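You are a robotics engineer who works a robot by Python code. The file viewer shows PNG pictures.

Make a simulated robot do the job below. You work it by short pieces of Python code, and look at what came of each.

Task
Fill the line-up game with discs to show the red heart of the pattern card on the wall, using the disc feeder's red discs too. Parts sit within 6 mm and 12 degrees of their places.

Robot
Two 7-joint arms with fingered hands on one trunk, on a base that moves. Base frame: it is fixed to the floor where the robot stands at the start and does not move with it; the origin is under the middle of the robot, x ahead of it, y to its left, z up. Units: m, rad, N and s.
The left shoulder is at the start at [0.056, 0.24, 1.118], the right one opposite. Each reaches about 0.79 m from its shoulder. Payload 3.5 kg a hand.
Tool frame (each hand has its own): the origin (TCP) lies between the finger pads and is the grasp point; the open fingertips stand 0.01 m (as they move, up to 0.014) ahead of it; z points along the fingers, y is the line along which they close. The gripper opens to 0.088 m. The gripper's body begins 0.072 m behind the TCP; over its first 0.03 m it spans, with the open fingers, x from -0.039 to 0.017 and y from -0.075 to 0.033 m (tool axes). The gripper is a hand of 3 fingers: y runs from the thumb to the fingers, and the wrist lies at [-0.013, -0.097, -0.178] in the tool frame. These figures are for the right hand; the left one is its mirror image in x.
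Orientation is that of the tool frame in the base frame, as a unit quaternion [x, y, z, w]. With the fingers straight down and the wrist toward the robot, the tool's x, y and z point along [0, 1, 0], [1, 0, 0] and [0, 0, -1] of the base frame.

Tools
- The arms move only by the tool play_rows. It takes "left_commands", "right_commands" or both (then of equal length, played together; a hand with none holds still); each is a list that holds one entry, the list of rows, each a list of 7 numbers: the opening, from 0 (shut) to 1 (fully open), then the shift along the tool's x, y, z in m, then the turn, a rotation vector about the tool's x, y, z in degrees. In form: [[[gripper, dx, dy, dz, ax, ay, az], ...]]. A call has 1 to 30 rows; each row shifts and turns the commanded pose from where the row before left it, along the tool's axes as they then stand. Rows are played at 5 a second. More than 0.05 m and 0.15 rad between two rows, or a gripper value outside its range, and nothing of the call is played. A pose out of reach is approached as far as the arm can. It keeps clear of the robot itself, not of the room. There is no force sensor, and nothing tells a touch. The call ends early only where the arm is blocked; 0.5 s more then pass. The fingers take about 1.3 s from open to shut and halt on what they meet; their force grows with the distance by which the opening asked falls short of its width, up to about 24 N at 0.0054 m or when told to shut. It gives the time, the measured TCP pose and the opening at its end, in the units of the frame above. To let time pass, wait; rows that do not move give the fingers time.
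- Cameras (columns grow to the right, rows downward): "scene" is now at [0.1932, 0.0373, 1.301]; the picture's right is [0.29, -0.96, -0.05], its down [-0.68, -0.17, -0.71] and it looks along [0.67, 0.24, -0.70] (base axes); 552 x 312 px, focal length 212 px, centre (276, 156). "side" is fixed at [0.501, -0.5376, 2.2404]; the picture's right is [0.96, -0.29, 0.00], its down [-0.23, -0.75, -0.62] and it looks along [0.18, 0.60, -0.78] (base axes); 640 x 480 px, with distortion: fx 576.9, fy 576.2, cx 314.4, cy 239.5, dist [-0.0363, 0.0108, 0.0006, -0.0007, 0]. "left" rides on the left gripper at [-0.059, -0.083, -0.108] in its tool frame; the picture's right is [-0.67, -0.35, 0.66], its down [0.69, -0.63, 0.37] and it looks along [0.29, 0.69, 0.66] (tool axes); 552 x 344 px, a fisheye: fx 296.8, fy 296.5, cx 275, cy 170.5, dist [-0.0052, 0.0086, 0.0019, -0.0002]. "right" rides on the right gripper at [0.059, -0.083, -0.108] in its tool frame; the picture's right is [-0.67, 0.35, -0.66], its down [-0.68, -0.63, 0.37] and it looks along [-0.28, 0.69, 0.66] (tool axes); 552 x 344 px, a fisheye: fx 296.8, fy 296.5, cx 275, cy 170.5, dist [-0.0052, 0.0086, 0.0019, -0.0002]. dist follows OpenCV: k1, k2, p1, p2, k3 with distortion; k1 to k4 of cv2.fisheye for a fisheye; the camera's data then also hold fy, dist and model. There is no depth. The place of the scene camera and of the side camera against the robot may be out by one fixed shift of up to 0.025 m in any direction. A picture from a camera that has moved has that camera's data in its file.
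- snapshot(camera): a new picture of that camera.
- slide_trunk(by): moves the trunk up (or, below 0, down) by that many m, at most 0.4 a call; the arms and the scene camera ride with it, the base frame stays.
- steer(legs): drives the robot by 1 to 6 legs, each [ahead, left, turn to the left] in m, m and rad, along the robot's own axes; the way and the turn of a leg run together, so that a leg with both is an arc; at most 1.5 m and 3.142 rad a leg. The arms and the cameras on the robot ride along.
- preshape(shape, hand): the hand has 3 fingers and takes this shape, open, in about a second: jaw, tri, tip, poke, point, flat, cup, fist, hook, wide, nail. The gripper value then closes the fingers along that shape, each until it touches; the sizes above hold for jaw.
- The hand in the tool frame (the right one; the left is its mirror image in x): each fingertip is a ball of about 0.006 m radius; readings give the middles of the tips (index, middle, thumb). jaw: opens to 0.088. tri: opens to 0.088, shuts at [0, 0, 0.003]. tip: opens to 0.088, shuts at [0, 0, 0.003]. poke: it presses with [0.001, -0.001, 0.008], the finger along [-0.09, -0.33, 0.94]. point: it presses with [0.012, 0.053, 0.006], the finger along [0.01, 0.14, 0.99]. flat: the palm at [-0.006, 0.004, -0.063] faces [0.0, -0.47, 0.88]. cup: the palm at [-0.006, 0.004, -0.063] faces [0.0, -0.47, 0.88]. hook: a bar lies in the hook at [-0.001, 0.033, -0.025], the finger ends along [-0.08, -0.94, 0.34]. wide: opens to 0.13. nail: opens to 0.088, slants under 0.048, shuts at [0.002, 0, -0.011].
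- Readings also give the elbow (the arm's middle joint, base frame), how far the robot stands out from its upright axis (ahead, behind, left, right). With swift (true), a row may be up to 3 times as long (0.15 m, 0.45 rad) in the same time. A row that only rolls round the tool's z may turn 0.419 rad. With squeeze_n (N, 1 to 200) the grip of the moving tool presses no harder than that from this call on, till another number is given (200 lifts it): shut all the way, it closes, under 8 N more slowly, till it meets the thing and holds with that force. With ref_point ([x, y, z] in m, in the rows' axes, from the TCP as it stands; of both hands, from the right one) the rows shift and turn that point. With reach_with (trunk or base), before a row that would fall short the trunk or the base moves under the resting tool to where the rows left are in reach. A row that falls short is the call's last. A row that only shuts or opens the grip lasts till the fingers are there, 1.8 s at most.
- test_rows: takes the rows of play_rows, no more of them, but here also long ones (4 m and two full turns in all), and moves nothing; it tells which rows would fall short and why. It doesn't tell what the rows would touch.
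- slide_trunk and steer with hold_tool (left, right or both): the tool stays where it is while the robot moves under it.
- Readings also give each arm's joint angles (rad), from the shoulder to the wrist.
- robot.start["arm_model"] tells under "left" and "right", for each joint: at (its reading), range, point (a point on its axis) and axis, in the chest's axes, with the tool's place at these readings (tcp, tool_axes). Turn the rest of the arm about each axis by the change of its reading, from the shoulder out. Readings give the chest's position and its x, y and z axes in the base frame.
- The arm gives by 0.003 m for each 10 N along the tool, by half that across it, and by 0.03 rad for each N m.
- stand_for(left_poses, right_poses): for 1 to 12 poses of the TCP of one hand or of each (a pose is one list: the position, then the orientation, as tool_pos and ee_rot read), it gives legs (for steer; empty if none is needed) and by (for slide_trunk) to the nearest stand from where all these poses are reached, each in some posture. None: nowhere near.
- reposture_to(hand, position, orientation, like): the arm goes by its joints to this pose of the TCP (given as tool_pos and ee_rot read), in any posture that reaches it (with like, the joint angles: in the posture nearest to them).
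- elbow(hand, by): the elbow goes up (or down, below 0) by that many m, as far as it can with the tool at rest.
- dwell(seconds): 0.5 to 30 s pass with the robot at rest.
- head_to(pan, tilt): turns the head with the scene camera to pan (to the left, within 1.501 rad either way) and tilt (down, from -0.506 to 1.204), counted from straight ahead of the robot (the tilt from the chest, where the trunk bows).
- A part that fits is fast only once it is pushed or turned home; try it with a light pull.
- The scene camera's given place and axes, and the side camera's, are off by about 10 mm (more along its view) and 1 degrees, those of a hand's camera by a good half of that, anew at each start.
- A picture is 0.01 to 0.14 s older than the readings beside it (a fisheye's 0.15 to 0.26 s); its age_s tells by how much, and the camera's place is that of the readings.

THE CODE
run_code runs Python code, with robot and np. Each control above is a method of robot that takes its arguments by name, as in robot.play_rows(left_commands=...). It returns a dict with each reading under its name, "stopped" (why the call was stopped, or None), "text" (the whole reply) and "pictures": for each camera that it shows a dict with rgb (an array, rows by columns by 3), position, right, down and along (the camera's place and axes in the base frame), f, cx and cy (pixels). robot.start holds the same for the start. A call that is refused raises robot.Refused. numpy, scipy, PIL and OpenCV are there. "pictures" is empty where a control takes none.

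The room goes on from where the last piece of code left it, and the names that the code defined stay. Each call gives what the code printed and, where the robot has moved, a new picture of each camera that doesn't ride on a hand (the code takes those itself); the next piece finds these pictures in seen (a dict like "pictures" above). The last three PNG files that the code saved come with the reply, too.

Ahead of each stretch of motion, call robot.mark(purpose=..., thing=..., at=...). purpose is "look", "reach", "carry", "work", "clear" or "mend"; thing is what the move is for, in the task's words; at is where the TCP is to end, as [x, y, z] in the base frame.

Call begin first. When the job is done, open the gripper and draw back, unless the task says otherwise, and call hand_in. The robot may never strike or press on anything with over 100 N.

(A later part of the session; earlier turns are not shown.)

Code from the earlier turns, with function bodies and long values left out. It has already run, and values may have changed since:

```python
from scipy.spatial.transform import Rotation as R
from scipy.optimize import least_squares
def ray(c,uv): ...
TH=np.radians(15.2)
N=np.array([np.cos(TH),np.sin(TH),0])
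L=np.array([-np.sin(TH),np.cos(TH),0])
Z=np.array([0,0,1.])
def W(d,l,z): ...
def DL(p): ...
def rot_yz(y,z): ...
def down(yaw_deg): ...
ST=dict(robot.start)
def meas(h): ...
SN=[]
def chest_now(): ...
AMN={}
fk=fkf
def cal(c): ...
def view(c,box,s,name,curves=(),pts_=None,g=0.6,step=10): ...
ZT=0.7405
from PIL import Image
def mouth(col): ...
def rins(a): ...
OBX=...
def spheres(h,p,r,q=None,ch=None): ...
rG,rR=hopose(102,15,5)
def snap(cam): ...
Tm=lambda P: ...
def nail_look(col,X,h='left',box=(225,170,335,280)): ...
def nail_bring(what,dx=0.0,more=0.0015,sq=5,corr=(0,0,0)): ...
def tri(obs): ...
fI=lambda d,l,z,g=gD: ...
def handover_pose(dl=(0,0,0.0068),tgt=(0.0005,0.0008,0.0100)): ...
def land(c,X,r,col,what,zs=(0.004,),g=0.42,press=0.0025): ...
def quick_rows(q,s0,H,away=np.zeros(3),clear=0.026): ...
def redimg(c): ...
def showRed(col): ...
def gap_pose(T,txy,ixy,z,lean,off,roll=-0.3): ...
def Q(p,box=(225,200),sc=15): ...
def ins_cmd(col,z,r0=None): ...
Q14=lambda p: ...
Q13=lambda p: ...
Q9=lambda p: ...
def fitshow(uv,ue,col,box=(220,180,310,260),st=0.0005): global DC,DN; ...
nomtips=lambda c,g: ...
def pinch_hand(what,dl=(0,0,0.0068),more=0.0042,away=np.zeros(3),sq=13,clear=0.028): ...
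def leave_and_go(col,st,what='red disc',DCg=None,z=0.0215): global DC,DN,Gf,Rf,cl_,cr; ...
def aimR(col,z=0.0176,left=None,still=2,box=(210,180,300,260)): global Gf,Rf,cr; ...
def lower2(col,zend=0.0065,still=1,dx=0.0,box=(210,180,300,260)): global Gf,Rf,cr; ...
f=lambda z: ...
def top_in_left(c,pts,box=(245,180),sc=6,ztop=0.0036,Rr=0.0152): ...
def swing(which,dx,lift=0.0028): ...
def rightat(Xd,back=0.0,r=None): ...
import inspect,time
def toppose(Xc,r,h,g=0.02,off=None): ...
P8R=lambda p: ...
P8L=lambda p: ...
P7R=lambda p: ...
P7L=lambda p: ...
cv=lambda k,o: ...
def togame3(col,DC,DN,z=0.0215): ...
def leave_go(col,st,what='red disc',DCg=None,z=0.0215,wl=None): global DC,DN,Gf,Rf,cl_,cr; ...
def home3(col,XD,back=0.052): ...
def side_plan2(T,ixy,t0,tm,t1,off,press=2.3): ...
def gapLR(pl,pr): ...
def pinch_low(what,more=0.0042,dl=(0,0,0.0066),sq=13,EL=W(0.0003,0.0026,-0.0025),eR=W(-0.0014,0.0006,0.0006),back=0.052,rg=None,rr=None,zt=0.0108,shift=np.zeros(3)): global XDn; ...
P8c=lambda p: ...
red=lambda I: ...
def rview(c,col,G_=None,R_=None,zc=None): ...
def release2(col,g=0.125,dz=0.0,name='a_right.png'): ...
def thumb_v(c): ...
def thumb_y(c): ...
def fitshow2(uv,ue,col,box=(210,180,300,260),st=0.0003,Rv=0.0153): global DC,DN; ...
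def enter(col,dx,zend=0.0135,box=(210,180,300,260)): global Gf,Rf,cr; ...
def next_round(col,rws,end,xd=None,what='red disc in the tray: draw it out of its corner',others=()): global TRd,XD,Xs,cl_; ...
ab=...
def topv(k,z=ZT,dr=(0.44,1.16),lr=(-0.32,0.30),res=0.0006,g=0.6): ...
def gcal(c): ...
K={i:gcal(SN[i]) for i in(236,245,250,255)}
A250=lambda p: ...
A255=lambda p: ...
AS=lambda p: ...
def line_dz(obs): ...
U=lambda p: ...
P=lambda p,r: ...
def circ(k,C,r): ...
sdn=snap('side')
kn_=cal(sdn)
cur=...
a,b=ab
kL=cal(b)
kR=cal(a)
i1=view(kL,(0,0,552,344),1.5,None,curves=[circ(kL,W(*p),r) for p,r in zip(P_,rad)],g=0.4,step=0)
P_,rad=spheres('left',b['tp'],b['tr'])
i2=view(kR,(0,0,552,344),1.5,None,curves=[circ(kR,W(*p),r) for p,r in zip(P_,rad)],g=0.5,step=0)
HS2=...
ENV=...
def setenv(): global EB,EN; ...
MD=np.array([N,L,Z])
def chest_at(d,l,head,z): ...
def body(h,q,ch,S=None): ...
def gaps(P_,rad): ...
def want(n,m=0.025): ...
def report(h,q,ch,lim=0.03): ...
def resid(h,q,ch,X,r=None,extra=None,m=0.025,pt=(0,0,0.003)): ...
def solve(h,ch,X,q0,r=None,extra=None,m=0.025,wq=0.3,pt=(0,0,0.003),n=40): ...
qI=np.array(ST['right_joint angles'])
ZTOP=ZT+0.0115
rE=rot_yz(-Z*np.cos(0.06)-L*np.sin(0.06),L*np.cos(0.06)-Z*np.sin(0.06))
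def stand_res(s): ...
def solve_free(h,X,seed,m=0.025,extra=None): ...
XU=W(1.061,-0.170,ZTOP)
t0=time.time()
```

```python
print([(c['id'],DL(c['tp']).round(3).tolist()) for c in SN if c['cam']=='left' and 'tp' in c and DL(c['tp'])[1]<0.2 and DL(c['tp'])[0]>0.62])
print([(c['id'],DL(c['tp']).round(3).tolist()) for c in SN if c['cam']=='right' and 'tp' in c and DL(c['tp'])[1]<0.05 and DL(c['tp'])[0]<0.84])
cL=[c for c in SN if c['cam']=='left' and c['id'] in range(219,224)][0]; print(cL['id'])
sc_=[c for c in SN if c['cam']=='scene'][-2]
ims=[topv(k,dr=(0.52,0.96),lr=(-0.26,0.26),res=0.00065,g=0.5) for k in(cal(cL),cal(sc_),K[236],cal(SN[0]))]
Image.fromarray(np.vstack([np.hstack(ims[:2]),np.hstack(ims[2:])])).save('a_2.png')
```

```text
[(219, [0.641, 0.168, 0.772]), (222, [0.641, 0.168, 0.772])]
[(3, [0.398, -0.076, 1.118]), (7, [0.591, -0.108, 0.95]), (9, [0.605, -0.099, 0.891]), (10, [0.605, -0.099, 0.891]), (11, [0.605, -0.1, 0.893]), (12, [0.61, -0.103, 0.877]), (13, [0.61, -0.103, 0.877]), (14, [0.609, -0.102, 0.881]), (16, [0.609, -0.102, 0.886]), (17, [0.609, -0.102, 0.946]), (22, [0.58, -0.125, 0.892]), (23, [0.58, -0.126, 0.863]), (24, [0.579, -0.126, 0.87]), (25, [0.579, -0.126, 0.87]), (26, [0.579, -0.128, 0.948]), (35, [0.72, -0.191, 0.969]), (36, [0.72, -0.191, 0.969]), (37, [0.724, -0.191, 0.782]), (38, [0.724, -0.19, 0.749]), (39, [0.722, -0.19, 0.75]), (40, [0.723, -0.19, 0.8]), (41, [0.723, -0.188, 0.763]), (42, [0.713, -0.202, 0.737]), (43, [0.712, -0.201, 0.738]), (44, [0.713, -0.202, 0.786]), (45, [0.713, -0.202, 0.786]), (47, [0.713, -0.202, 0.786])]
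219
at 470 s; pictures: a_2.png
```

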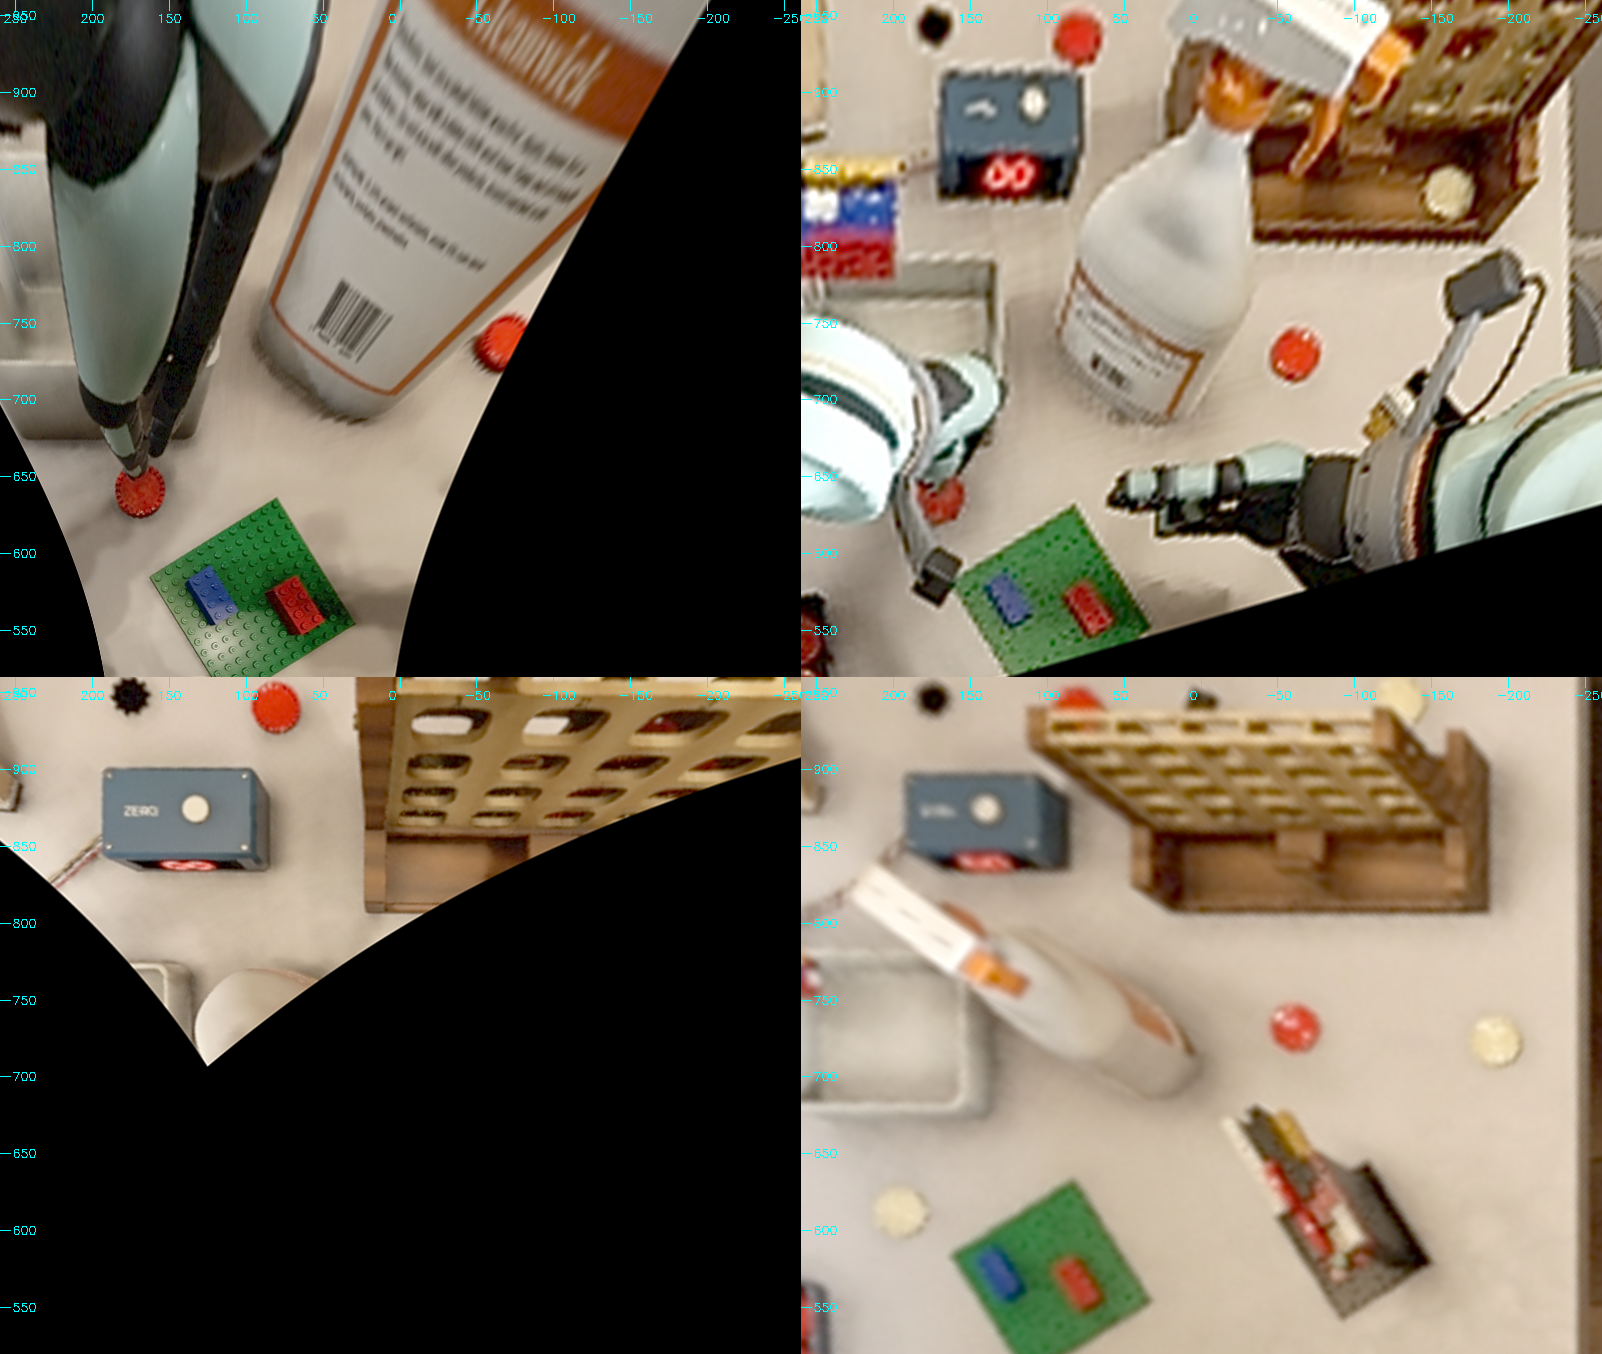

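```python
del ENV['bottle']
for i,(d,l) in enumerate([(0.712,0.023),(0.725,0.043),(0.738,0.063)]): ENV['bot%d'%i]=((d,d),(l,l),(ZT,0.99))
ENV['bin']=((0.672,0.78),(0.136,0.25),(ZT,0.778)); ENV['lever']=OBX['lever']; ENV['greentray']=((0.49,0.59),(0.37,0.50),(ZT,0.762)); ENV['machine']=((0.68,0.85),(0.55,0.75),(ZT,0.93))
setenv(); INF=np.array([0.029 if k.startswith('bot') else 0 for k in EN])
def gaps(P_,rad):
    dd=np.maximum(EB[None,:,:,0]-P_[:,None],P_[:,None]-EB[None,:,:,1]); return np.linalg.norm(np.maximum(dd,0),axis=2)+np.minimum(dd.max(2),0)-rad[:,None]-INF[None]
def optpath(h,ch,Xs_,Q0,m=0.025,ws=2.5,wr=5.0,extra=None,pt=(0,0,0.003),rs=None,n=30,q_start=None):
    from scipy.sparse import lil_matrix
    Kk=len(Xs_); Q0=np.array(Q0,float); rs=rs or [None]*Kk
    def blocks(x):
        Q=x.reshape(Kk,7); Rs=[fk(h,q)[1] for q in Q]
        o=[(np.r_[resid(h,Q[i],ch,Xs_[i],rs[i],extra,m,pt),0.15*(Q[i]-Q0[i])],[i]) for i in range(Kk)]
        o+=[(np.r_[ws*(Q[i+1]-Q[i]),wr*R.from_matrix(Rs[i+1]@Rs[i].T).as_rotvec()],[i,i+1]) for i in range(Kk-1)]
        if q_start is not None: o.append((1.0*(Q[0]-q_start),[0]))
        return o
    B=blocks(Q0.ravel()); S=lil_matrix((sum(len(b[0]) for b in B),Kk*7),dtype=int); k=0
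    for r_,ii in B:
        for i in ii: S[k:k+len(r_),7*i:7*i+7]=1
        k+=len(r_)
    from scipy.optimize._numdiff import approx_derivative,group_columns
    f=lambda x:np.concatenate([b[0] for b in blocks(x)]); Sg=(S.tocsr(),group_columns(S.tocsr()))
    so=least_squares(f,Q0.ravel(),jac=lambda x:approx_derivative(f,x,method='2-point',sparsity=Sg).toarray(),max_nfev=n); return so.x.reshape(Kk,7),so.cost
def chain(h,ch,Xs_,q0,**kw):
    Q=[]
    for X in Xs_: q0,c=solve(h,ch,X,q0,wq=1.0,**kw); Q.append(q0)
    return Q
qL=np.array(ST['left_joint angles'])
PC=[(0.937,0.080),(0.905,0.058),(0.865,0.054),(0.825,0.056),(0.795,0.075),(0.775,0.108),(0.735,0.114),(0.69,0.112),(0.652,0.125),(0.64,0.175),(0.605,0.225)]
for sd_ in[(0.255,0.178,0,1.10),(0.255,0.10,0,1.10),(0.255,0.10,-12,1.12)]:
    ch=chest_at(*sd_); Xs_=[W(d,l,ZTOP) for d,l in PC]; Q=chain('left',ch,Xs_,[0.94,0.48,-1.36,1.2,0.72,-0.94,1.08]); Q,c=optpath('left',ch,Xs_,Q); print('STAND',sd_,round(c,1))
    for p_,q in zip(PC,Q): print('  ',p_,report('left',q,ch,0.024))
```

```text
STAND (0.255, 0.178, 0, 1.1) 1273.6
   (0.937, 0.08) q [ 1.46 -0.19 -0.52  0.22  0.42 -0.73  0.61] z [ 0.15  0.03 -0.99] y [ 0.92 -0.37  0.13] {'grid': (21, 15), 'counter': (7, 9), 'ramp': (19, 17), 'bot2': (21, 15)}
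   (0.905, 0.058) q [ 1.42 -0.17 -0.51  0.35  0.65 -0.93  0.73] z [-0.05 -0.12 -0.99] y [ 0.96 -0.28 -0.02] {'grid': (18, 15), 'counter': (4, 8), 'ramp': (23, 18), 'bot2': (19, 17)}
   (0.865, 0.054) q [ 1.43 -0.12 -0.64  0.43  0.99 -1.18  0.93] z [-0.28 -0.17 -0.95] y [ 0.95 -0.2  -0.24] {'grid': (19, 15), 'footL': (21, 3), 'counter': (9, 8), 'bot2': (19, 15)}
   (0.825, 0.056) q [ 1.52 -0.1  -0.99  0.36  1.54 -1.31  0.94] z [-0.47 -0.13 -0.87] y [ 0.87 -0.22 -0.43] {'grid': (20, 3), 'footL': (20, 3), 'counter': (5, 5), 'bot1': (17, 15), 'bot2': (12, 15)}
   (0.795, 0.075) q [ 1.58 -0.08 -1.26  0.36  1.89 -1.46  1.  ] z [-0.58 -0.02 -0.81] y [ 0.8  -0.2  -0.57] {'table': (19, 3), 'counter': (-7, 5), 'bot0': (19, 15), 'bot1': (7, 15), 'bot2': (3, 15)}
   (0.775, 0.108) q [ 1.61  0.07 -1.52  0.63  2.24 -1.77  2.43] z [-0.47 -0.44 -0.77] y [ 0.3   0.74 -0.61] {'table': (14, 3), 'grid': (16, 15), 'counter': (5, 6), 'bin': (4, 2), 'ramp': (21, 12), 'bot2': (18, 1)}
   (0.735, 0.114) q [ 1.62  0.02 -1.67  0.5   2.54 -1.78  1.62] z [-0.8  -0.18 -0.57] y [ 0.51  0.28 -0.81] {'table': (2, 3), 'grid': (23, 15), 'counter': (7, 6), 'bin': (-4, 5), 'ramp': (23, 17), 'bot2': (10, 8)}
   (0.69, 0.112) q [ 1.56 -0.12 -1.56  0.26  2.66 -2.05  1.47] z [-0.92 -0.06 -0.39] y [ 0.38  0.13 -0.92] {'table': (-3, 3), 'bin': (-5, 5), 'ramp': (16, 18), 'bot0': (15, 15), 'bot1': (0, 15), 'bot2': (-8, 15)}
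   (0.652, 0.125) q [ 1.49 -0.19 -1.22  0.15  2.51 -2.34  1.55] z [-0.98  0.02 -0.22] y [ 0.22  0.12 -0.97] {'table': (-8, 3), 'bin': (-12, 10), 'ramp': (5, 18), 'plate': (21, 1), 'bot0': (-3, 15), 'bot1': (-21, 15), 'bot2': (-27, 15)}
   (0.64, 0.175) q [ 1.51 -0.29 -0.74 -0.08  2.17 -2.48  0.  ] z [-0.61  0.66 -0.44] y [-0.42 -0.74 -0.52] {'table': (4, 5), 'bin': (-2, 8), 'ramp': (1, 18), 'plate': (8, 2), 'bot1': (14, 12), 'bot2': (-8, 12)}
   (0.605, 0.225) q [ 1.71 -0.41 -0.36 -0.55  1.64 -2.35 -0.9 ] z [-0.36  0.73 -0.58] y [-0.82 -0.54 -0.17] {'table': (18, 5), 'bin': (6, 11), 'ramp': (2, 17), 'plate': (9, 5), 'redtray': (19, 0), 'bot1': (22, 14), 'bot2': (0, 14)}
STAND (0.255, 0.1, 0, 1.1) 163.1
   (0.937, 0.08) q [ 1.4   0.02 -0.35  0.32  0.86 -1.11  1.14] z [-0.19 -0.46 -0.87] y [ 0.92  0.23 -0.32] {'counter': (22, 8), 'ramp': (22, 18)}
   (0.905, 0.058) q [ 1.4   0.01 -0.36  0.35  1.04 -1.28  1.3 ] z [-0.31 -0.56 -0.77] y [ 0.82  0.26 -0.52] {'table': (19, 3), 'grid': (19, 15), 'counter': (6, 8), 'ramp': (23, 18)}
   (0.865, 0.054) q [ 1.29  0.12 -0.74  0.79  1.19 -1.39  0.87] z [-0.32 -0.07 -0.95] y [ 0.91 -0.32 -0.28] {'grid': (19, 15), 'footL': (14, 3), 'counter': (10, 8), 'ramp': (21, 19), 'bot2': (19, 15)}
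   (0.825, 0.056) q [ 1.37  0.09 -0.8   0.63  1.5  -1.58  0.87] z [-0.54 -0.02 -0.84] y [ 0.79 -0.33 -0.51] {'table': (21, 3), 'grid': (13, 4), 'footL': (12, 4), 'counter': (12, 8), 'bot2': (19, 15)}
   (0.795, 0.075) q [ 1.51  0.05 -1.13  0.42  1.94 -1.68  0.68] z [-0.65  0.17 -0.74] y [ 0.63 -0.42 -0.65] {'table': (14, 3), 'grid': (17, 4), 'footL': (17, 4), 'counter': (8, 5), 'bot1': (12, 15), 'bot2': (6, 15)}
   (0.775, 0.108) q [ 1.45  0.38 -1.33  0.95  2.16 -1.46 -0.04] z [-0.36  0.31 -0.88] y [ 0.17 -0.91 -0.39] {'counter': (14, 5), 'bin': (10, 7), 'ramp': (22, 17), 'bot2': (13, 3)}
   (0.735, 0.114) q [ 1.62  0.43 -1.76  1.02  2.59 -1.28  0.22] z [-0.65  0.2  -0.73] y [ 0.38 -0.75 -0.54] {'table': (18, 3), 'counter': (18, 6), 'bin': (3, 7), 'ramp': (13, 17), 'bot1': (23, 3), 'bot2': (0, 3)}
   (0.69, 0.112) q [ 1.94  0.55 -2.12  1.86  1.32 -0.77  2.18] z [-0.36 -0.12 -0.93] y [ 0.93 -0.07 -0.35] {'bin': (2, 5), 'ramp': (20, 12), 'bot2': (11, 4)}
   (0.652, 0.125) q [ 2.15  0.3  -2.28  2.02  1.15 -0.93  2.38] z [-0.16  0.2  -0.97] y [ 0.93 -0.3  -0.21] {'bin': (12, 2), 'plate': (9, 1)}
   (0.64, 0.175) q [ 2.14  0.24 -2.36  2.19  1.   -1.27  2.41] z [ 0.14  0.42 -0.9 ] y [ 0.82 -0.56 -0.14] {'bin': (8, 3), 'plate': (15, 2)}
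   (0.605, 0.225) q [ 2.1   0.32 -2.37  2.3   1.1  -1.35  2.36] z [ 0.05  0.53 -0.85] y [ 0.83 -0.5  -0.26] {'redtray': (10, 7)}
STAND (0.255, 0.1, -12, 1.12) 726.4
   (0.937, 0.08) q [ 1.24  0.5  -1.03  0.84  1.37 -0.99  0.64] z [-0.16 -0.05 -0.99] y [ 0.89 -0.44 -0.12] {'counter': (22, 8)}
   (0.905, 0.058) q [ 1.36  0.29 -0.96  0.44  1.61 -1.41  1.43] z [-0.45 -0.38 -0.8 ] y [ 0.78  0.28 -0.57] {'table': (17, 3), 'counter': (16, 8)}
   (0.865, 0.054) q [ 1.4   0.24 -0.98  0.35  1.78 -1.63  1.56] z [-0.58 -0.37 -0.72] y [ 0.63  0.35 -0.69] {'table': (11, 3), 'grid': (18, 15), 'counter': (9, 5)}
   (0.825, 0.056) q [ 1.28  0.51 -1.15  0.93  1.9  -1.37  0.79] z [-0.59 -0.02 -0.81] y [ 0.72 -0.47 -0.52] {'table': (20, 3), 'grid': (11, 4), 'footL': (9, 4), 'counter': (6, 8), 'bot2': (19, 15)}
   (0.795, 0.075) q [ 1.34  0.41 -1.2   0.76  2.08 -1.67  0.76] z [-0.7   0.2  -0.69] y [ 0.55 -0.47 -0.69] {'table': (11, 3), 'grid': (13, 6), 'footL': (14, 4), 'counter': (11, 5), 'bot1': (22, 15), 'bot2': (14, 15)}
   (0.775, 0.108) q [ 1.21  0.45 -0.99  0.89  2.12 -1.87 -0.06] z [-0.39  0.44 -0.81] y [-0.1  -0.89 -0.44] {'table': (22, 3), 'footL': (23, 6), 'counter': (17, 10), 'bin': (13, 7), 'ramp': (23, 18), 'bot2': (8, 3)}
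   (0.735, 0.114) q [ 1.41  0.72 -1.63  1.19  2.51 -1.26  0.19] z [-0.69  0.2  -0.7 ] y [ 0.3  -0.8  -0.52] {'table': (18, 3), 'counter': (15, 10), 'bin': (2, 7), 'ramp': (11, 17), 'bot1': (21, 3), 'bot2': (-1, 3)}
   (0.69, 0.112) q [ 1.5   0.54 -1.81  1.05  2.72 -1.68  1.34] z [-0.95  0.02 -0.31] y [ 0.31  0.06 -0.95] {'table': (-6, 3), 'counter': (22, 12), 'bin': (-1, 10), 'ramp': (21, 17), 'bot0': (17, 15), 'bot1': (2, 15), 'bot2': (-4, 15)}
   (0.652, 0.125) q [ 1.5   0.49 -1.9   1.03  2.89 -1.82  1.4 ] z [-0.99  0.07 -0.15] y [ 0.16  0.14 -0.98] {'table': (-12, 3), 'counter': (23, 12), 'bin': (-12, 10), 'ramp': (10, 18), 'plate': (21, 1), 'bot0': (-3, 15), 'bot1': (-17, 15), 'bot2': (-18, 15)}
   (0.64, 0.175) q [ 1.75  0.73 -2.14  1.67  2.51 -0.98 -0.31] z [-0.35  0.57 -0.74] y [-0.25 -0.82 -0.51] {'table': (19, 3), 'bin': (3, 5), 'ramp': (8, 14), 'plate': (3, 2), 'bot2': (9, 13)}
   (0.605, 0.225) q [ 1.78  0.73 -2.2   1.91  2.24 -1.04 -0.51] z [ 0.01  0.66 -0.75] y [-0.66 -0.56 -0.49] {'table': (18, 3), 'plate': (13, 5), 'redtray': (20, 0)}
at 470 s; pictures: none, as the robot has not moved
```

```python
HFL=np.array([[-0.009,0.088,-0.036,0.007],[0.008,0.087,-0.036,0.007],[-0.010,0.065,-0.049,0.009],[-0.011,0.042,-0.061,0.011],[0.007,0.045,-0.06,0.011],[-0.013,0.022,-0.073,0.012],[-0.002,0.017,-0.075,0.019],
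 [0.033,-0.012,-0.018,0.009],[0.022,-0.024,-0.04,0.012],[0.008,-0.033,-0.062,0.018]]+HS2[10:].tolist())
SH={'left':HS2,'right':HS2}
def body(h,q,ch,S=None):
    t,Rm,pp,ax=fk(h,q); C=ch[1].as_matrix(); Rw=C@Rm; tw=ch[0]+C@t; S_=(SH[h] if S is None else S).copy()
    if h=='left': S_[:,0]*=-1
    J=ch[0]+pp@C.T; P_=np.vstack([tw+S_[:,:3]@Rw.T,[J[5]+(J[3]-J[5])*s for s in(0.15,0.3,0.45,0.6,0.8,1)],[J[3]+(J[1]-J[3])*s for s in(0.25,0.5)]])
    return tw,Rw,P_@MD.T,np.r_[S_[:,3],0.045,0.041,0.041,0.043,0.046,0.05,0.047,0.05]
def selfgap(P_,rad,ch):
    fw=ch[1].apply([1,0,0]); fw=MD@fw; fw=fw[:2]/np.linalg.norm(fw[:2]); lf=np.array([-fw[1],fw[0]]); c=(MD@ch[0]); u=(P_[:,:2]-c[:2])@fw; v=(P_[:,:2]-c[:2])@lf
    o=[]
    for (u0,u1,hv,z1) in((-0.2,0.16,0.19,c[2]-0.25),(-0.12,0.09,0.165,c[2]+0.05)):
        dd=np.stack([np.maximum(u0-u,u-u1),np.abs(v)-hv,P_[:,2]-z1],1); o.append(np.linalg.norm(np.maximum(dd,0),axis=1)+np.minimum(dd.max(1),0)-rad)
    return np.minimum(*o)[:-2]
def resid(h,q,ch,X,r=None,extra=None,m=0.025,pt=(0,0,0.003)):
    tw,Rw,P_,rad=body(h,q,ch); G=gaps(P_,rad); rg=AMN[h]['rg']
    o=[(tw+Rw@np.array(pt)-X)/0.001,np.maximum(0,want(len(rad),m)-G).max(1)/0.004,np.maximum(0,0.04-selfgap(P_,rad,ch))/0.01,np.maximum(0,np.maximum(rg[:,0]+0.25-q,q-rg[:,1]+0.25))/0.05,[max(0,0.55-q[3])/0.07,max(0,0.3-abs(q[5]))/0.1]]
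    if r is not None: o.append(R.from_matrix(Rw@r.as_matrix().T).as_rotvec()/0.005)
    if extra: o.append(extra(MD@Rw))
    return np.concatenate(o)
ex_ins=lambda M:np.r_[(M[:,1]@[0,1,0]-0.05)/0.01,(M[:,1]@[0,0,1]-0.06)/0.01,max(0,-M[0,1])/0.01,max(0,0.1-M[1,2])/0.05,max(0,M[1,2]-0.7)/0.05]
ex_edge=lambda M:np.r_[(M[2,0])/0.01,(M[2,2]+0.06)/0.01,max(0,M[2,1])/0.01,max(0,0.85-M[1,2])/0.03]
ex_down=lambda M:np.r_[max(0,M[2,2]+0.6)/0.05]
ex_tray=lambda M:np.r_[M[2,1]/0.01,max(0,0.97-M[1,1])/0.01]
PFL=tuple(HFL[0,:3])
def multi(h,ch,X,ex,S=HS2,pt=(0,0,0.003),seeds=()):
    SH[h]=S; o=min([solve(h,ch,X,q0,None,ex,pt=pt,n=30,wq=0.15) for q0 in seeds],key=lambda a:a[1]); s=report(h,o[0],ch,0.022); SH[h]=HS2; return o[1],o[0],s
SE=[[0.96,0.77,-0.73,1.23,1.17,-1.0,0.95],[0.5,0.5,-0.5,1.7,1.2,-1.0,2.5],[0.8,0.5,-0.7,1.2,1.3,-0.9,-0.4],[0.5,0.5,-0.5,1.5,0.2,-1.5,0.3],[0.3,1.2,-1.2,2.0,2.1,1.0,1.5],[1.2,0.5,-1.2,1.0,-0.5,-0.8,2.2]]
t0=time.time()
for sd_ in[(0.42,-0.52,45,1.10),(0.50,-0.54,55,1.12),(0.56,-0.54,60,1.14),(0.58,-0.55,45,1.14)]:
    ch=chest_at(*sd_); print('STAND',sd_,stand_res([sd_[0],sd_[1],sd_[2]/100,sd_[3]]).round(1))
    for nm,h,X,ex,S,pt in[('under','right',XU,None,HFL,PFL),('cream3','right',W(0.945,-0.131,ZTOP),ex_down,HS2,None),('red3','right',W(0.937,0.075,ZTOP),ex_down,HS2,None),('red3 flat','right',W(0.94,0.075,ZTOP),None,HFL,PFL),('edge.76','right',W(0.76,-0.251,ZT+0.003),ex_edge,HS2,None),('edge.94','right',W(0.94,-0.251,ZT+0.003),ex_edge,HS2,None),('col1','right',mouth(1)+0.02*Z,ex_ins,HS2,None),('col5','right',mouth(5)+0.02*Z,ex_ins,HS2,None),('L.76','left',W(0.76,-0.235,ZTOP),ex_down,HS2,None),('L.94','left',W(0.94,-0.235,ZTOP),ex_down,HS2,None)]:
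        c,q,s=multi(h,ch,X,ex,S,pt or(0,0,0.003),SE); print('  ',nm,round(c,1),s if c<80 else '')
print(time.time()-t0)
```

```text
STAND (0.42, -0.52, 45, 1.1) [ 0.  16.4  0.   0.   0.   0. ]
   under 16.5 q [ 0.79  0.33 -0.51  1.34  0.18 -1.09  2.75] z [ 0.08  0.91 -0.42] y [ 0.9  -0.25 -0.37] {'grid': (17, 14), 'panel': (6, 10)}
   cream3 4.0 q [ 0.86  0.55 -0.65  1.36  1.14 -0.74 -0.61] z [ 0.37  0.38 -0.85] y [-0.44  0.88  0.2 ] {'footR': (14, 9), 'board': (21, 13), 'panel': (21, 13)}
   red3 1260.8 
   red3 flat 406.3 
   edge.76 0.0 q [ 0.36  0.64 -0.56  1.91  1.46 -1.12  2.72] z [-0.52  0.86 -0.06] y [ 0.03 -0.05 -1.  ] {}
   edge.94 0.0 q [ 0.41  0.66 -0.32  1.64  1.45 -1.03  2.75] z [-0.13  0.99 -0.06] y [ 0.01 -0.06 -1.  ] {}
   col1 0.1 q [ 1.37  0.19 -0.75  1.27  0.72 -1.83  2.49] z [ 0.02  0.58 -0.81] y [1.   0.05 0.06] {'grid': (7, 1)}
   col5 0.1 q [ 0.9   0.32 -0.53  2.04  0.72 -2.18  2.5 ] z [ 0.01  0.66 -0.75] y [1.   0.05 0.06] {'grid': (6, 1)}
   L.76 0.0 q [ 1.09  0.54 -1.09  1.7   1.36 -1.26  0.92] z [-0.17 -0.26 -0.95] y [ 0.98 -0.03 -0.17] {'footR': (14, 5)}
   L.94 0.0 q [ 1.41  0.17 -1.7   1.23 -0.02 -0.97  2.13] z [ 0.56  0.17 -0.81] y [0.81 0.12 0.58] {'table': (14, 8)}
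STAND (0.5, -0.54, 55, 1.12) [ 0.  12.4  0.   0.   0.   0. ]
   under 16.6 q [ 0.53  0.21 -0.35  1.55 -0.   -1.23  2.75] z [ 0.07  0.9  -0.44] y [ 0.9  -0.24 -0.36] {'grid': (17, 14), 'panel': (6, 10)}
   cream3 4.0 q [ 0.6   0.55 -0.54  1.61  0.79 -0.83 -0.3 ] z [ 0.38  0.38 -0.85] y [-0.45  0.87  0.19] {'footR': (14, 9), 'board': (21, 13), 'panel': (21, 13)}
   red3 178.9 
   red3 flat 4.1 q [ 1.24  0.28 -1.37  0.53 -1.32 -0.37  0.56] z [0.57 0.77 0.29] y [-0.45  0.59 -0.68] {'table': (11, 4), 'grid': (17, 17), 'footR': (19, 14), 'board': (17, 17)}
   edge.76 0.0 q [ 1.11  0.92 -1.84  2.12  2.61  0.78  1.32] z [-0.33  0.94 -0.06] y [ 0.02 -0.06 -1.  ] {}
   edge.94 0.0 q [ 0.21  0.7  -0.29  1.76  1.5  -1.    2.63] z [-0.35  0.94 -0.06] y [ 0.02 -0.06 -1.  ] {}
   col1 0.1 q [ 1.26  0.15 -0.69  1.36  0.76 -2.17  2.67] z [ 0.03  0.51 -0.86] y [1.   0.05 0.06] {'grid': (7, 1)}
   col5 0.1 q [ 0.75  0.24 -0.58  2.16  0.63 -2.42  2.7 ] z [ 0.01  0.67 -0.74] y [1.   0.05 0.06] {'grid': (6, 1)}
   L.76 0.0 q [ 0.74  0.36 -1.15  1.99  0.54 -1.57  0.34] z [ 0.12  0.59 -0.8 ] y [ 0.91 -0.38 -0.15] {}
   L.94 0.0 q [ 1.21  0.15 -1.61  1.33 -0.17 -1.03  2.21] z [ 0.59  0.14 -0.8 ] y [0.73 0.34 0.59] {'table': (14, 8)}
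STAND (0.56, -0.54, 60, 1.14) [ 0.  10.7  0.   0.   0.   0. ]
   under 17.5 q [ 0.43  0.25 -0.46  1.64  0.05 -1.42  2.77] z [-0.01  0.82 -0.58] y [ 0.94 -0.19 -0.28] {'grid': (17, 14), 'footR': (21, 11), 'panel': (5, 10)}
   cream3 4.0 q [ 0.44  0.48 -0.52  1.73  0.57 -0.87 -0.15] z [ 0.38  0.38 -0.85] y [-0.45  0.87  0.19] {'footR': (14, 9), 'board': (21, 13), 'panel': (21, 13)}
   red3 22.6 q [ 1.32  0.17 -1.96  0.44  2.52  0.26  0.82] z [-0.47  0.76 -0.45] y [ 0.88  0.46 -0.15] {'table': (8, 5), 'grid': (15, 15), 'footL': (11, 9), 'board': (13, 17)}
   red3 flat 15.5 q [ 0.85  0.14 -0.42  0.77  2.06 -0.43  0.7 ] z [-0.69  0.7   0.17] y [ 0.5   0.64 -0.59] {'table': (21, 3), 'grid': (20, 9), 'footR': (18, 14), 'footL': (10, 6), 'board': (17, 17), 'panel': (19, 17)}
   edge.76 0.4 q [ 1.04  0.88 -1.85  2.07  2.61  0.63  1.26] z [-0.55  0.83 -0.06] y [ 0.03 -0.05 -1.  ] {}
   edge.94 0.0 q [ 0.07  0.7  -0.33  1.84  1.44 -0.92  2.59] z [-0.43  0.9  -0.06] y [ 0.03 -0.05 -1.  ] {}
   col1 0.1 q [ 1.11  0.04 -0.61  1.42  0.61 -2.29  2.72] z [ 0.03  0.52 -0.85] y [1.   0.05 0.06] {'grid': (7, 1)}
   col5 0.5 q [ 0.78  0.39 -0.85  2.22  1.77  2.62 -2.07] z [ 0.    0.73 -0.68] y [1.   0.05 0.06] {'grid': (6, 1)}
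   L.76 0.0 q [ 1.25  0.57 -1.51  1.51  2.19 -0.93 -0.33] z [-0.23 -0.33 -0.92] y [ 0.86 -0.5  -0.04] {}
   L.94 0.0 q [ 1.09  0.2  -1.61  1.42 -0.3  -0.98  2.25] z [ 0.6   0.09 -0.8 ] y [0.71 0.4  0.58] {'table': (14, 8)}
STAND (0.58, -0.55, 45, 1.14) [0.  4.1 0.  0.  0.  0. ]
   under 19.4 q [ 0.76  0.12 -0.79  1.33  0.21 -1.41  2.79] z [-0.05  0.75 -0.66] y [ 0.95 -0.16 -0.26] {'grid': (15, 14), 'panel': (5, 10)}
   cream3 4.0 q [ 0.81  0.35 -0.93  1.44  0.55 -0.74 -0.01] z [ 0.38  0.38 -0.85] y [-0.45  0.87  0.19] {'footR': (14, 9), 'board': (21, 13), 'panel': (21, 13)}
   red3 1620.1 
   red3 flat 429.9 
   edge.76 0.0 q [ 1.36  0.45 -2.08  1.91  2.61  0.77  1.54] z [-0.43  0.9  -0.06] y [ 0.03 -0.05 -1.  ] {}
   edge.94 0.0 q [ 0.36  0.49 -0.55  1.67  1.35 -1.04  2.65] z [-0.41  0.91 -0.06] y [ 0.02 -0.05 -1.  ] {}
   col1 0.1 q [ 1.28 -0.16 -0.88  1.15  0.42 -1.8   2.75] z [ 0.01  0.7  -0.71] y [1.   0.05 0.06] {'grid': (6, 1)}
   col5 0.2 q [ 0.89 -0.14 -0.75  1.79  0.67 -2.61  2.76] z [ 0.03  0.5  -0.87] y [1.   0.05 0.06] {'grid': (7, 1)}
   L.76 0.0 q [ 0.31  0.55 -0.67  2.2   0.94 -1.64  0.42] z [-0.09  0.15 -0.98] y [ 0.97 -0.21 -0.12] {}
   L.94 0.0 q [ 1.29  0.49 -1.93  1.74 -0.16 -1.29  1.98] z [ 0.53  0.4  -0.75] y [ 0.85 -0.21  0.48] {'table': (15, 8)}
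12.856321096420288
at 470 s; pictures: none, as the robot has not moved
```

```python
HOP=HS2.copy(); HOP[:10]=[[0,0.024,0.003,0.0065],[0,-0.024,0.002,0.007],[0.001,0.032,-0.016,0.008],[0.003,0.037,-0.037,0.010],[0.003,0.033,-0.057,0.012],[-0.013,0.03,-0.05,0.012],[-0.004,0.017,-0.075,0.019],[0,-0.031,-0.016,0.009],[0,-0.038,-0.036,0.012],[0,-0.040,-0.06,0.018]]
HRO=(HOP+HS2)/2
for i in range(3): ENV['bot%d'%i]=ENV['bot%d'%i][:2]+((ZT,0.99),)
setenv()
dn=lambda hd,lean=0,pitch=0:down(np.degrees(TH)+hd)*R.from_rotvec(np.radians([0.3+pitch,0,0]))*R.from_rotvec(np.radians([0,lean,0]))
GR2=rG.inv()*rR; print(GR2.as_matrix().round(3))
X3=W(0.9371,0.0796,ZT+0.0068)
for sd_ in[(0.25,0.178,0,1.04),(0.25,0.11,0,1.04),(0.25,0.11,-10,1.04)]:
    ch=chest_at(*sd_); print('STAND',sd_); SH['left']=HOP; SH['right']=HRO
    for hd,ln in[(-30,0),(-42,0),(-42,-12),(-42,12),(-55,0)]:
        q,c=solve('left',ch,X3,[1.3,0.4,-1.0,0.8,0.9,-0.9,0.7],dn(hd,ln)); print('  pick',hd,ln,round(c,1),report('left',q,ch,0.025) if c<99 else '')
    for X,hd in[((0.89,0.12,0.945),-10),((0.89,0.12,0.945),-25),((0.90,0.14,0.93),-15),((0.90,0.10,0.96),-20)]:
        rg_=dn(hd); rr_=rg_*GR2; o=[]
        for back in(0.0,0.052):
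            q,c=solve('right',ch,rightat(W(*X),back,rr_),[0.96,0.77,-0.73,1.23,1.6,-0.8,2.2],rr_,pt=(0,0,0)); print('  right',X,hd,back,round(c,1),report('right',q,ch,0.025) if c<99 else '')
        q,c=solve('left',ch,W(*X),[1.3,0.4,-1.0,0.8,0.9,-0.9,0.7],rg_,pt=(0,0,0.0066)); print('     left',round(c,1),report('left',q,ch,0.025) if c<99 else '')
SH['left']=HS2; SH['right']=HS2
```

```text
[[0. 0. 1.]
 [1. 0. 0.]
 [0. 1. 0.]]
STAND (0.25, 0.178, 0, 1.04)
  pick -30 0 8.0 q [ 1.93  0.04 -2.28  0.53  2.51 -0.58  0.39] z [-0.01  0.   -1.  ] y [ 0.87 -0.5  -0.01] {'counter': (8, 8), 'ramp': (24, 18)}
  pick -42 0 7.1 q [ 1.86  0.06 -2.11  0.44  2.62 -0.66 -0.01] z [-0.  0. -1.] y [ 0.74 -0.67 -0.  ] {'counter': (11, 8), 'ramp': (20, 18)}
  pick -42 -12 70.2 q [ 1.76  0.06 -1.79  0.27  2.62 -0.82 -0.13] z [-0.12 -0.15 -0.98] y [ 0.75 -0.66  0.01] {'counter': (11, 8), 'ramp': (13, 18), 'canvas': (1, 17)}
  pick -42 12 11.7 q [ 1.9   0.06 -2.08  0.58  2.09 -0.62  0.36] z [ 0.13  0.16 -0.98] y [ 0.74 -0.67 -0.01] {'counter': (7, 8), 'ramp': (24, 18), 'bot2': (22, 15)}
  pick -55 0 36.0 q [ 1.78  0.04 -1.84  0.28  2.62 -0.82 -0.37] z [ 0.01  0.   -1.  ] y [ 0.58 -0.81  0.01] {'counter': (13, 8), 'ramp': (16, 18), 'canvas': (13, 17)}
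  right (0.89, 0.12, 0.945) -10 0.0 43.8 q [ 1.35  0.9  -0.76  1.4   2.29 -1.32  2.73] z [ 0.17  0.98 -0.  ] y [-0.01 -0.   -1.  ] {'grid': (0, 6)}
  right (0.89, 0.12, 0.945) -10 0.052 135.0 
     left 0.1 q [ 1.81  0.41 -1.    1.22  1.49 -1.76  1.5 ] z [-0.01  0.   -1.  ] y [ 0.98 -0.17 -0.01] {}
  right (0.89, 0.12, 0.945) -25 0.0 29.3 q [ 1.73  1.14 -1.44  1.66  2.26 -0.63  2.81] z [ 0.43  0.91 -0.  ] y [-0.01  0.   -1.  ] {'grid': (2, 10)}
  right (0.89, 0.12, 0.945) -25 0.052 54.3 q [ 1.63  1.3  -1.36  1.79  2.3  -0.66  2.75] z [ 0.43  0.9  -0.  ] y [-0.01  0.   -1.  ] {'grid': (-7, 4)}
     left 0.1 q [ 1.77  0.45 -0.95  1.23  1.52 -1.62  1.15] z [-0.  0. -1.] y [ 0.91 -0.42 -0.01] {}
  right (0.9, 0.14, 0.93) -15 0.0 27.8 q [ 1.42  0.92 -0.93  1.43  2.22 -1.09  2.75] z [ 0.26  0.97 -0.  ] y [-0.01 -0.   -1.  ] {'grid': (1, 10)}
  right (0.9, 0.14, 0.93) -15 0.052 153.0 
     left 0.1 q [ 1.75  0.46 -0.97  1.24  1.47 -1.68  1.34] z [-0.01  0.   -1.  ] y [ 0.97 -0.26 -0.01] {}
  right (0.9, 0.1, 0.96) -20 0.0 30.7 q [ 1.53  1.1  -1.09  1.52  2.33 -0.97  2.75] z [ 0.34  0.94 -0.  ] y [-0.01 -0.   -1.  ] {'grid': (-2, 6)}
  right (0.9, 0.1, 0.96) -20 0.052 67.7 q [ 1.37  1.2  -0.9   1.59  2.35 -1.09  2.75] z [ 0.34  0.94 -0.01] y [-0.01 -0.01 -1.  ] {'grid': (-5, 4)}
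     left 0.1 q [ 1.83  0.35 -0.91  1.08  1.48 -1.68  1.21] z [-0.  0. -1.] y [ 0.94 -0.34 -0.01] {}
STAND (0.25, 0.11, 0, 1.04)
  pick -30 0 7.8 q [ 1.8   0.38 -1.77  0.9   1.72 -0.68  0.71] z [-0.01  0.   -1.  ] y [ 0.87 -0.5  -0.01] {'counter': (8, 8), 'ramp': (24, 18)}
  pick -42 0 4.3 q [ 1.88  0.35 -2.01  0.83  2.31 -0.53  0.09] z [-0.01  0.   -1.  ] y [ 0.74 -0.67 -0.01] {'counter': (12, 8), 'canvas': (24, 17)}
  pick -42 -12 39.6 q [ 1.78  0.32 -1.86  0.63  2.64 -0.72 -0.16] z [-0.14 -0.14 -0.98] y [ 0.75 -0.67 -0.01] {'board': (20, 12), 'counter': (17, 8), 'canvas': (0, 17)}
  pick -42 12 11.6 q [ 1.81  0.37 -1.77  0.95  1.57 -0.7   0.58] z [ 0.13  0.16 -0.98] y [ 0.74 -0.67 -0.01] {'counter': (7, 8), 'ramp': (24, 18), 'bot2': (22, 15)}
  pick -55 0 9.2 q [ 1.82  0.32 -1.93  0.67  2.63 -0.68 -0.39] z [-0.    0.01 -1.  ] y [ 0.57 -0.82 -0.01] {'counter': (18, 8), 'canvas': (12, 17)}
  right (0.89, 0.12, 0.945) -10 0.0 43.8 q [ 1.5   0.82 -0.96  1.38  2.25 -1.13  2.75] z [ 0.17  0.98 -0.  ] y [-0.01 -0.   -1.  ] {'grid': (0, 6)}
  right (0.89, 0.12, 0.945) -10 0.052 135.0 
     left 0.1 q [ 1.78  0.64 -1.05  1.41  1.57 -1.71  1.48] z [-0.01  0.   -1.  ] y [ 0.98 -0.17 -0.01] {}
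  right (0.89, 0.12, 0.945) -25 0.0 37.3 q [ 1.86  0.98 -1.57  1.62  2.15 -0.52  2.96] z [ 0.42  0.91 -0.  ] y [-0.01  0.   -1.  ] {'grid': (2, 10)}
  right (0.89, 0.12, 0.945) -25 0.052 54.3 q [ 1.97  1.15 -1.77  1.79  2.33 -0.39  2.75] z [ 0.43  0.9  -0.  ] y [-0.01  0.   -1.  ] {'grid': (-7, 4)}
     left 0.1 q [ 1.72  0.66 -0.98  1.4   1.6  -1.59  1.12] z [-0.  0. -1.] y [ 0.91 -0.42 -0.01] {}
  right (0.9, 0.14, 0.93) -15 0.0 27.8 q [ 1.62  0.83 -1.21  1.39  2.24 -0.87  2.75] z [ 0.26  0.97 -0.  ] y [-0.01 -0.   -1.  ] {'grid': (1, 10)}
  right (0.9, 0.14, 0.93) -15 0.052 153.0 
     left 0.1 q [ 1.7   0.67 -1.    1.41  1.54 -1.64  1.3 ] z [-0.01  0.   -1.  ] y [ 0.97 -0.26 -0.01] {}
  right (0.9, 0.1, 0.96) -20 0.0 30.7 q [ 1.77  1.   -1.4   1.51  2.36 -0.74  2.75] z [ 0.34  0.94 -0.  ] y [-0.01 -0.   -1.  ] {'grid': (-2, 6)}
  right (0.9, 0.1, 0.96) -20 0.052 67.7 q [ 1.66  1.14 -1.28  1.62  2.35 -0.82  2.75] z [ 0.34  0.94 -0.01] y [-0.01 -0.01 -1.  ] {'grid': (-5, 4)}
     left 0.1 q [ 1.78  0.57 -0.97  1.29  1.58 -1.65  1.21] z [-0.  0. -1.] y [ 0.94 -0.34 -0.01] {}
STAND (0.25, 0.11, -10, 1.04)
  pick -30 0 7.8 q [ 1.65  0.73 -1.56  1.25  1.39 -0.83  1.  ] z [-0.01  0.   -1.  ] y [ 0.87 -0.5  -0.01] {'counter': (8, 8), 'ramp': (24, 18)}
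  pick -42 0 11.2 q [ 1.55  0.73 -1.39  1.2   1.52 -0.84  0.58] z [-0.    0.01 -1.  ] y [ 0.74 -0.67 -0.01] {'counter': (12, 8), 'ramp': (21, 18), 'canvas': (14, 18)}
  pick -42 -12 80.6 q [ 1.55  0.73 -1.42  1.09  1.89 -0.75  0.32] z [-0.14 -0.14 -0.98] y [ 0.75 -0.66 -0.01] {'board': (21, 12), 'counter': (16, 8), 'ramp': (23, 19), 'canvas': (-8, 17)}
  pick -42 12 11.6 q [ 1.69  0.71 -1.63  1.28  1.3  -0.83  0.85] z [ 0.13  0.16 -0.98] y [ 0.74 -0.67 -0.01] {'counter': (7, 8), 'ramp': (24, 18), 'bot2': (22, 15)}
  pick -55 0 37.1 q [ 1.54  0.71 -1.36  1.11  1.78 -0.83  0.13] z [ 0.    0.01 -1.  ] y [ 0.58 -0.82 -0.01] {'counter': (17, 8), 'ramp': (24, 19), 'canvas': (1, 18)}
  right (0.89, 0.12, 0.945) -10 0.0 43.8 q [ 1.55  0.44 -0.81  1.07  2.17 -1.35  2.72] z [ 0.17  0.98 -0.  ] y [-0.01 -0.   -1.  ] {'grid': (0, 6)}
  right (0.89, 0.12, 0.945) -10 0.052 135.0 
     left 0.1 q [ 1.74  0.95 -1.11  1.65  1.64 -1.71  1.61] z [-0.01  0.   -1.  ] y [ 0.98 -0.17 -0.01] {}
  right (0.89, 0.12, 0.945) -25 0.0 28.4 q [ 1.93  0.68 -1.59  1.38  2.38 -0.57  2.75] z [ 0.42  0.91 -0.  ] y [-0.01  0.   -1.  ] {'grid': (2, 10)}
  right (0.89, 0.12, 0.945) -25 0.052 54.3 q [ 1.9   0.86 -1.59  1.57  2.35 -0.54  2.75] z [ 0.43  0.9  -0.  ] y [-0.01  0.   -1.  ] {'grid': (-7, 4)}
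     left 0.1 q [ 1.66  0.98 -1.    1.64  1.65 -1.58  1.25] z [-0.  0. -1.] y [ 0.91 -0.42 -0.01] {}
  right (0.9, 0.14, 0.93) -15 0.0 27.8 q [ 1.58  0.43 -0.93  1.09  2.11 -1.16  2.75] z [ 0.26  0.97 -0.  ] y [-0.01 -0.   -1.  ] {'grid': (1, 10)}
  right (0.9, 0.14, 0.93) -15 0.052 153.0 
     left 0.1 q [ 1.64  0.99 -1.03  1.65  1.6  -1.63  1.43] z [-0.01  0.   -1.  ] y [ 0.97 -0.26 -0.01] {}
  right (0.9, 0.1, 0.96) -20 0.0 30.7 q [ 1.74  0.66 -1.22  1.24  2.31 -0.94  2.75] z [ 0.34  0.94 -0.  ] y [-0.01 -0.   -1.  ] {'grid': (-2, 6)}
  right (0.9, 0.1, 0.96) -20 0.052 67.7 q [ 1.68  0.81 -1.18  1.38  2.33 -0.98  2.75] z [ 0.34  0.94 -0.01] y [-0.01 -0.01 -1.  ] {'grid': (-5, 4)}
     left 0.2 q [ 1.37  0.08  0.14  1.53  1.04 -2.53  1.09] z [-0.  0. -1.] y [ 0.94 -0.34 -0.01] {'ramp': (24, 22)}
at 470 s; pictures: none, as the robot has not moved
```

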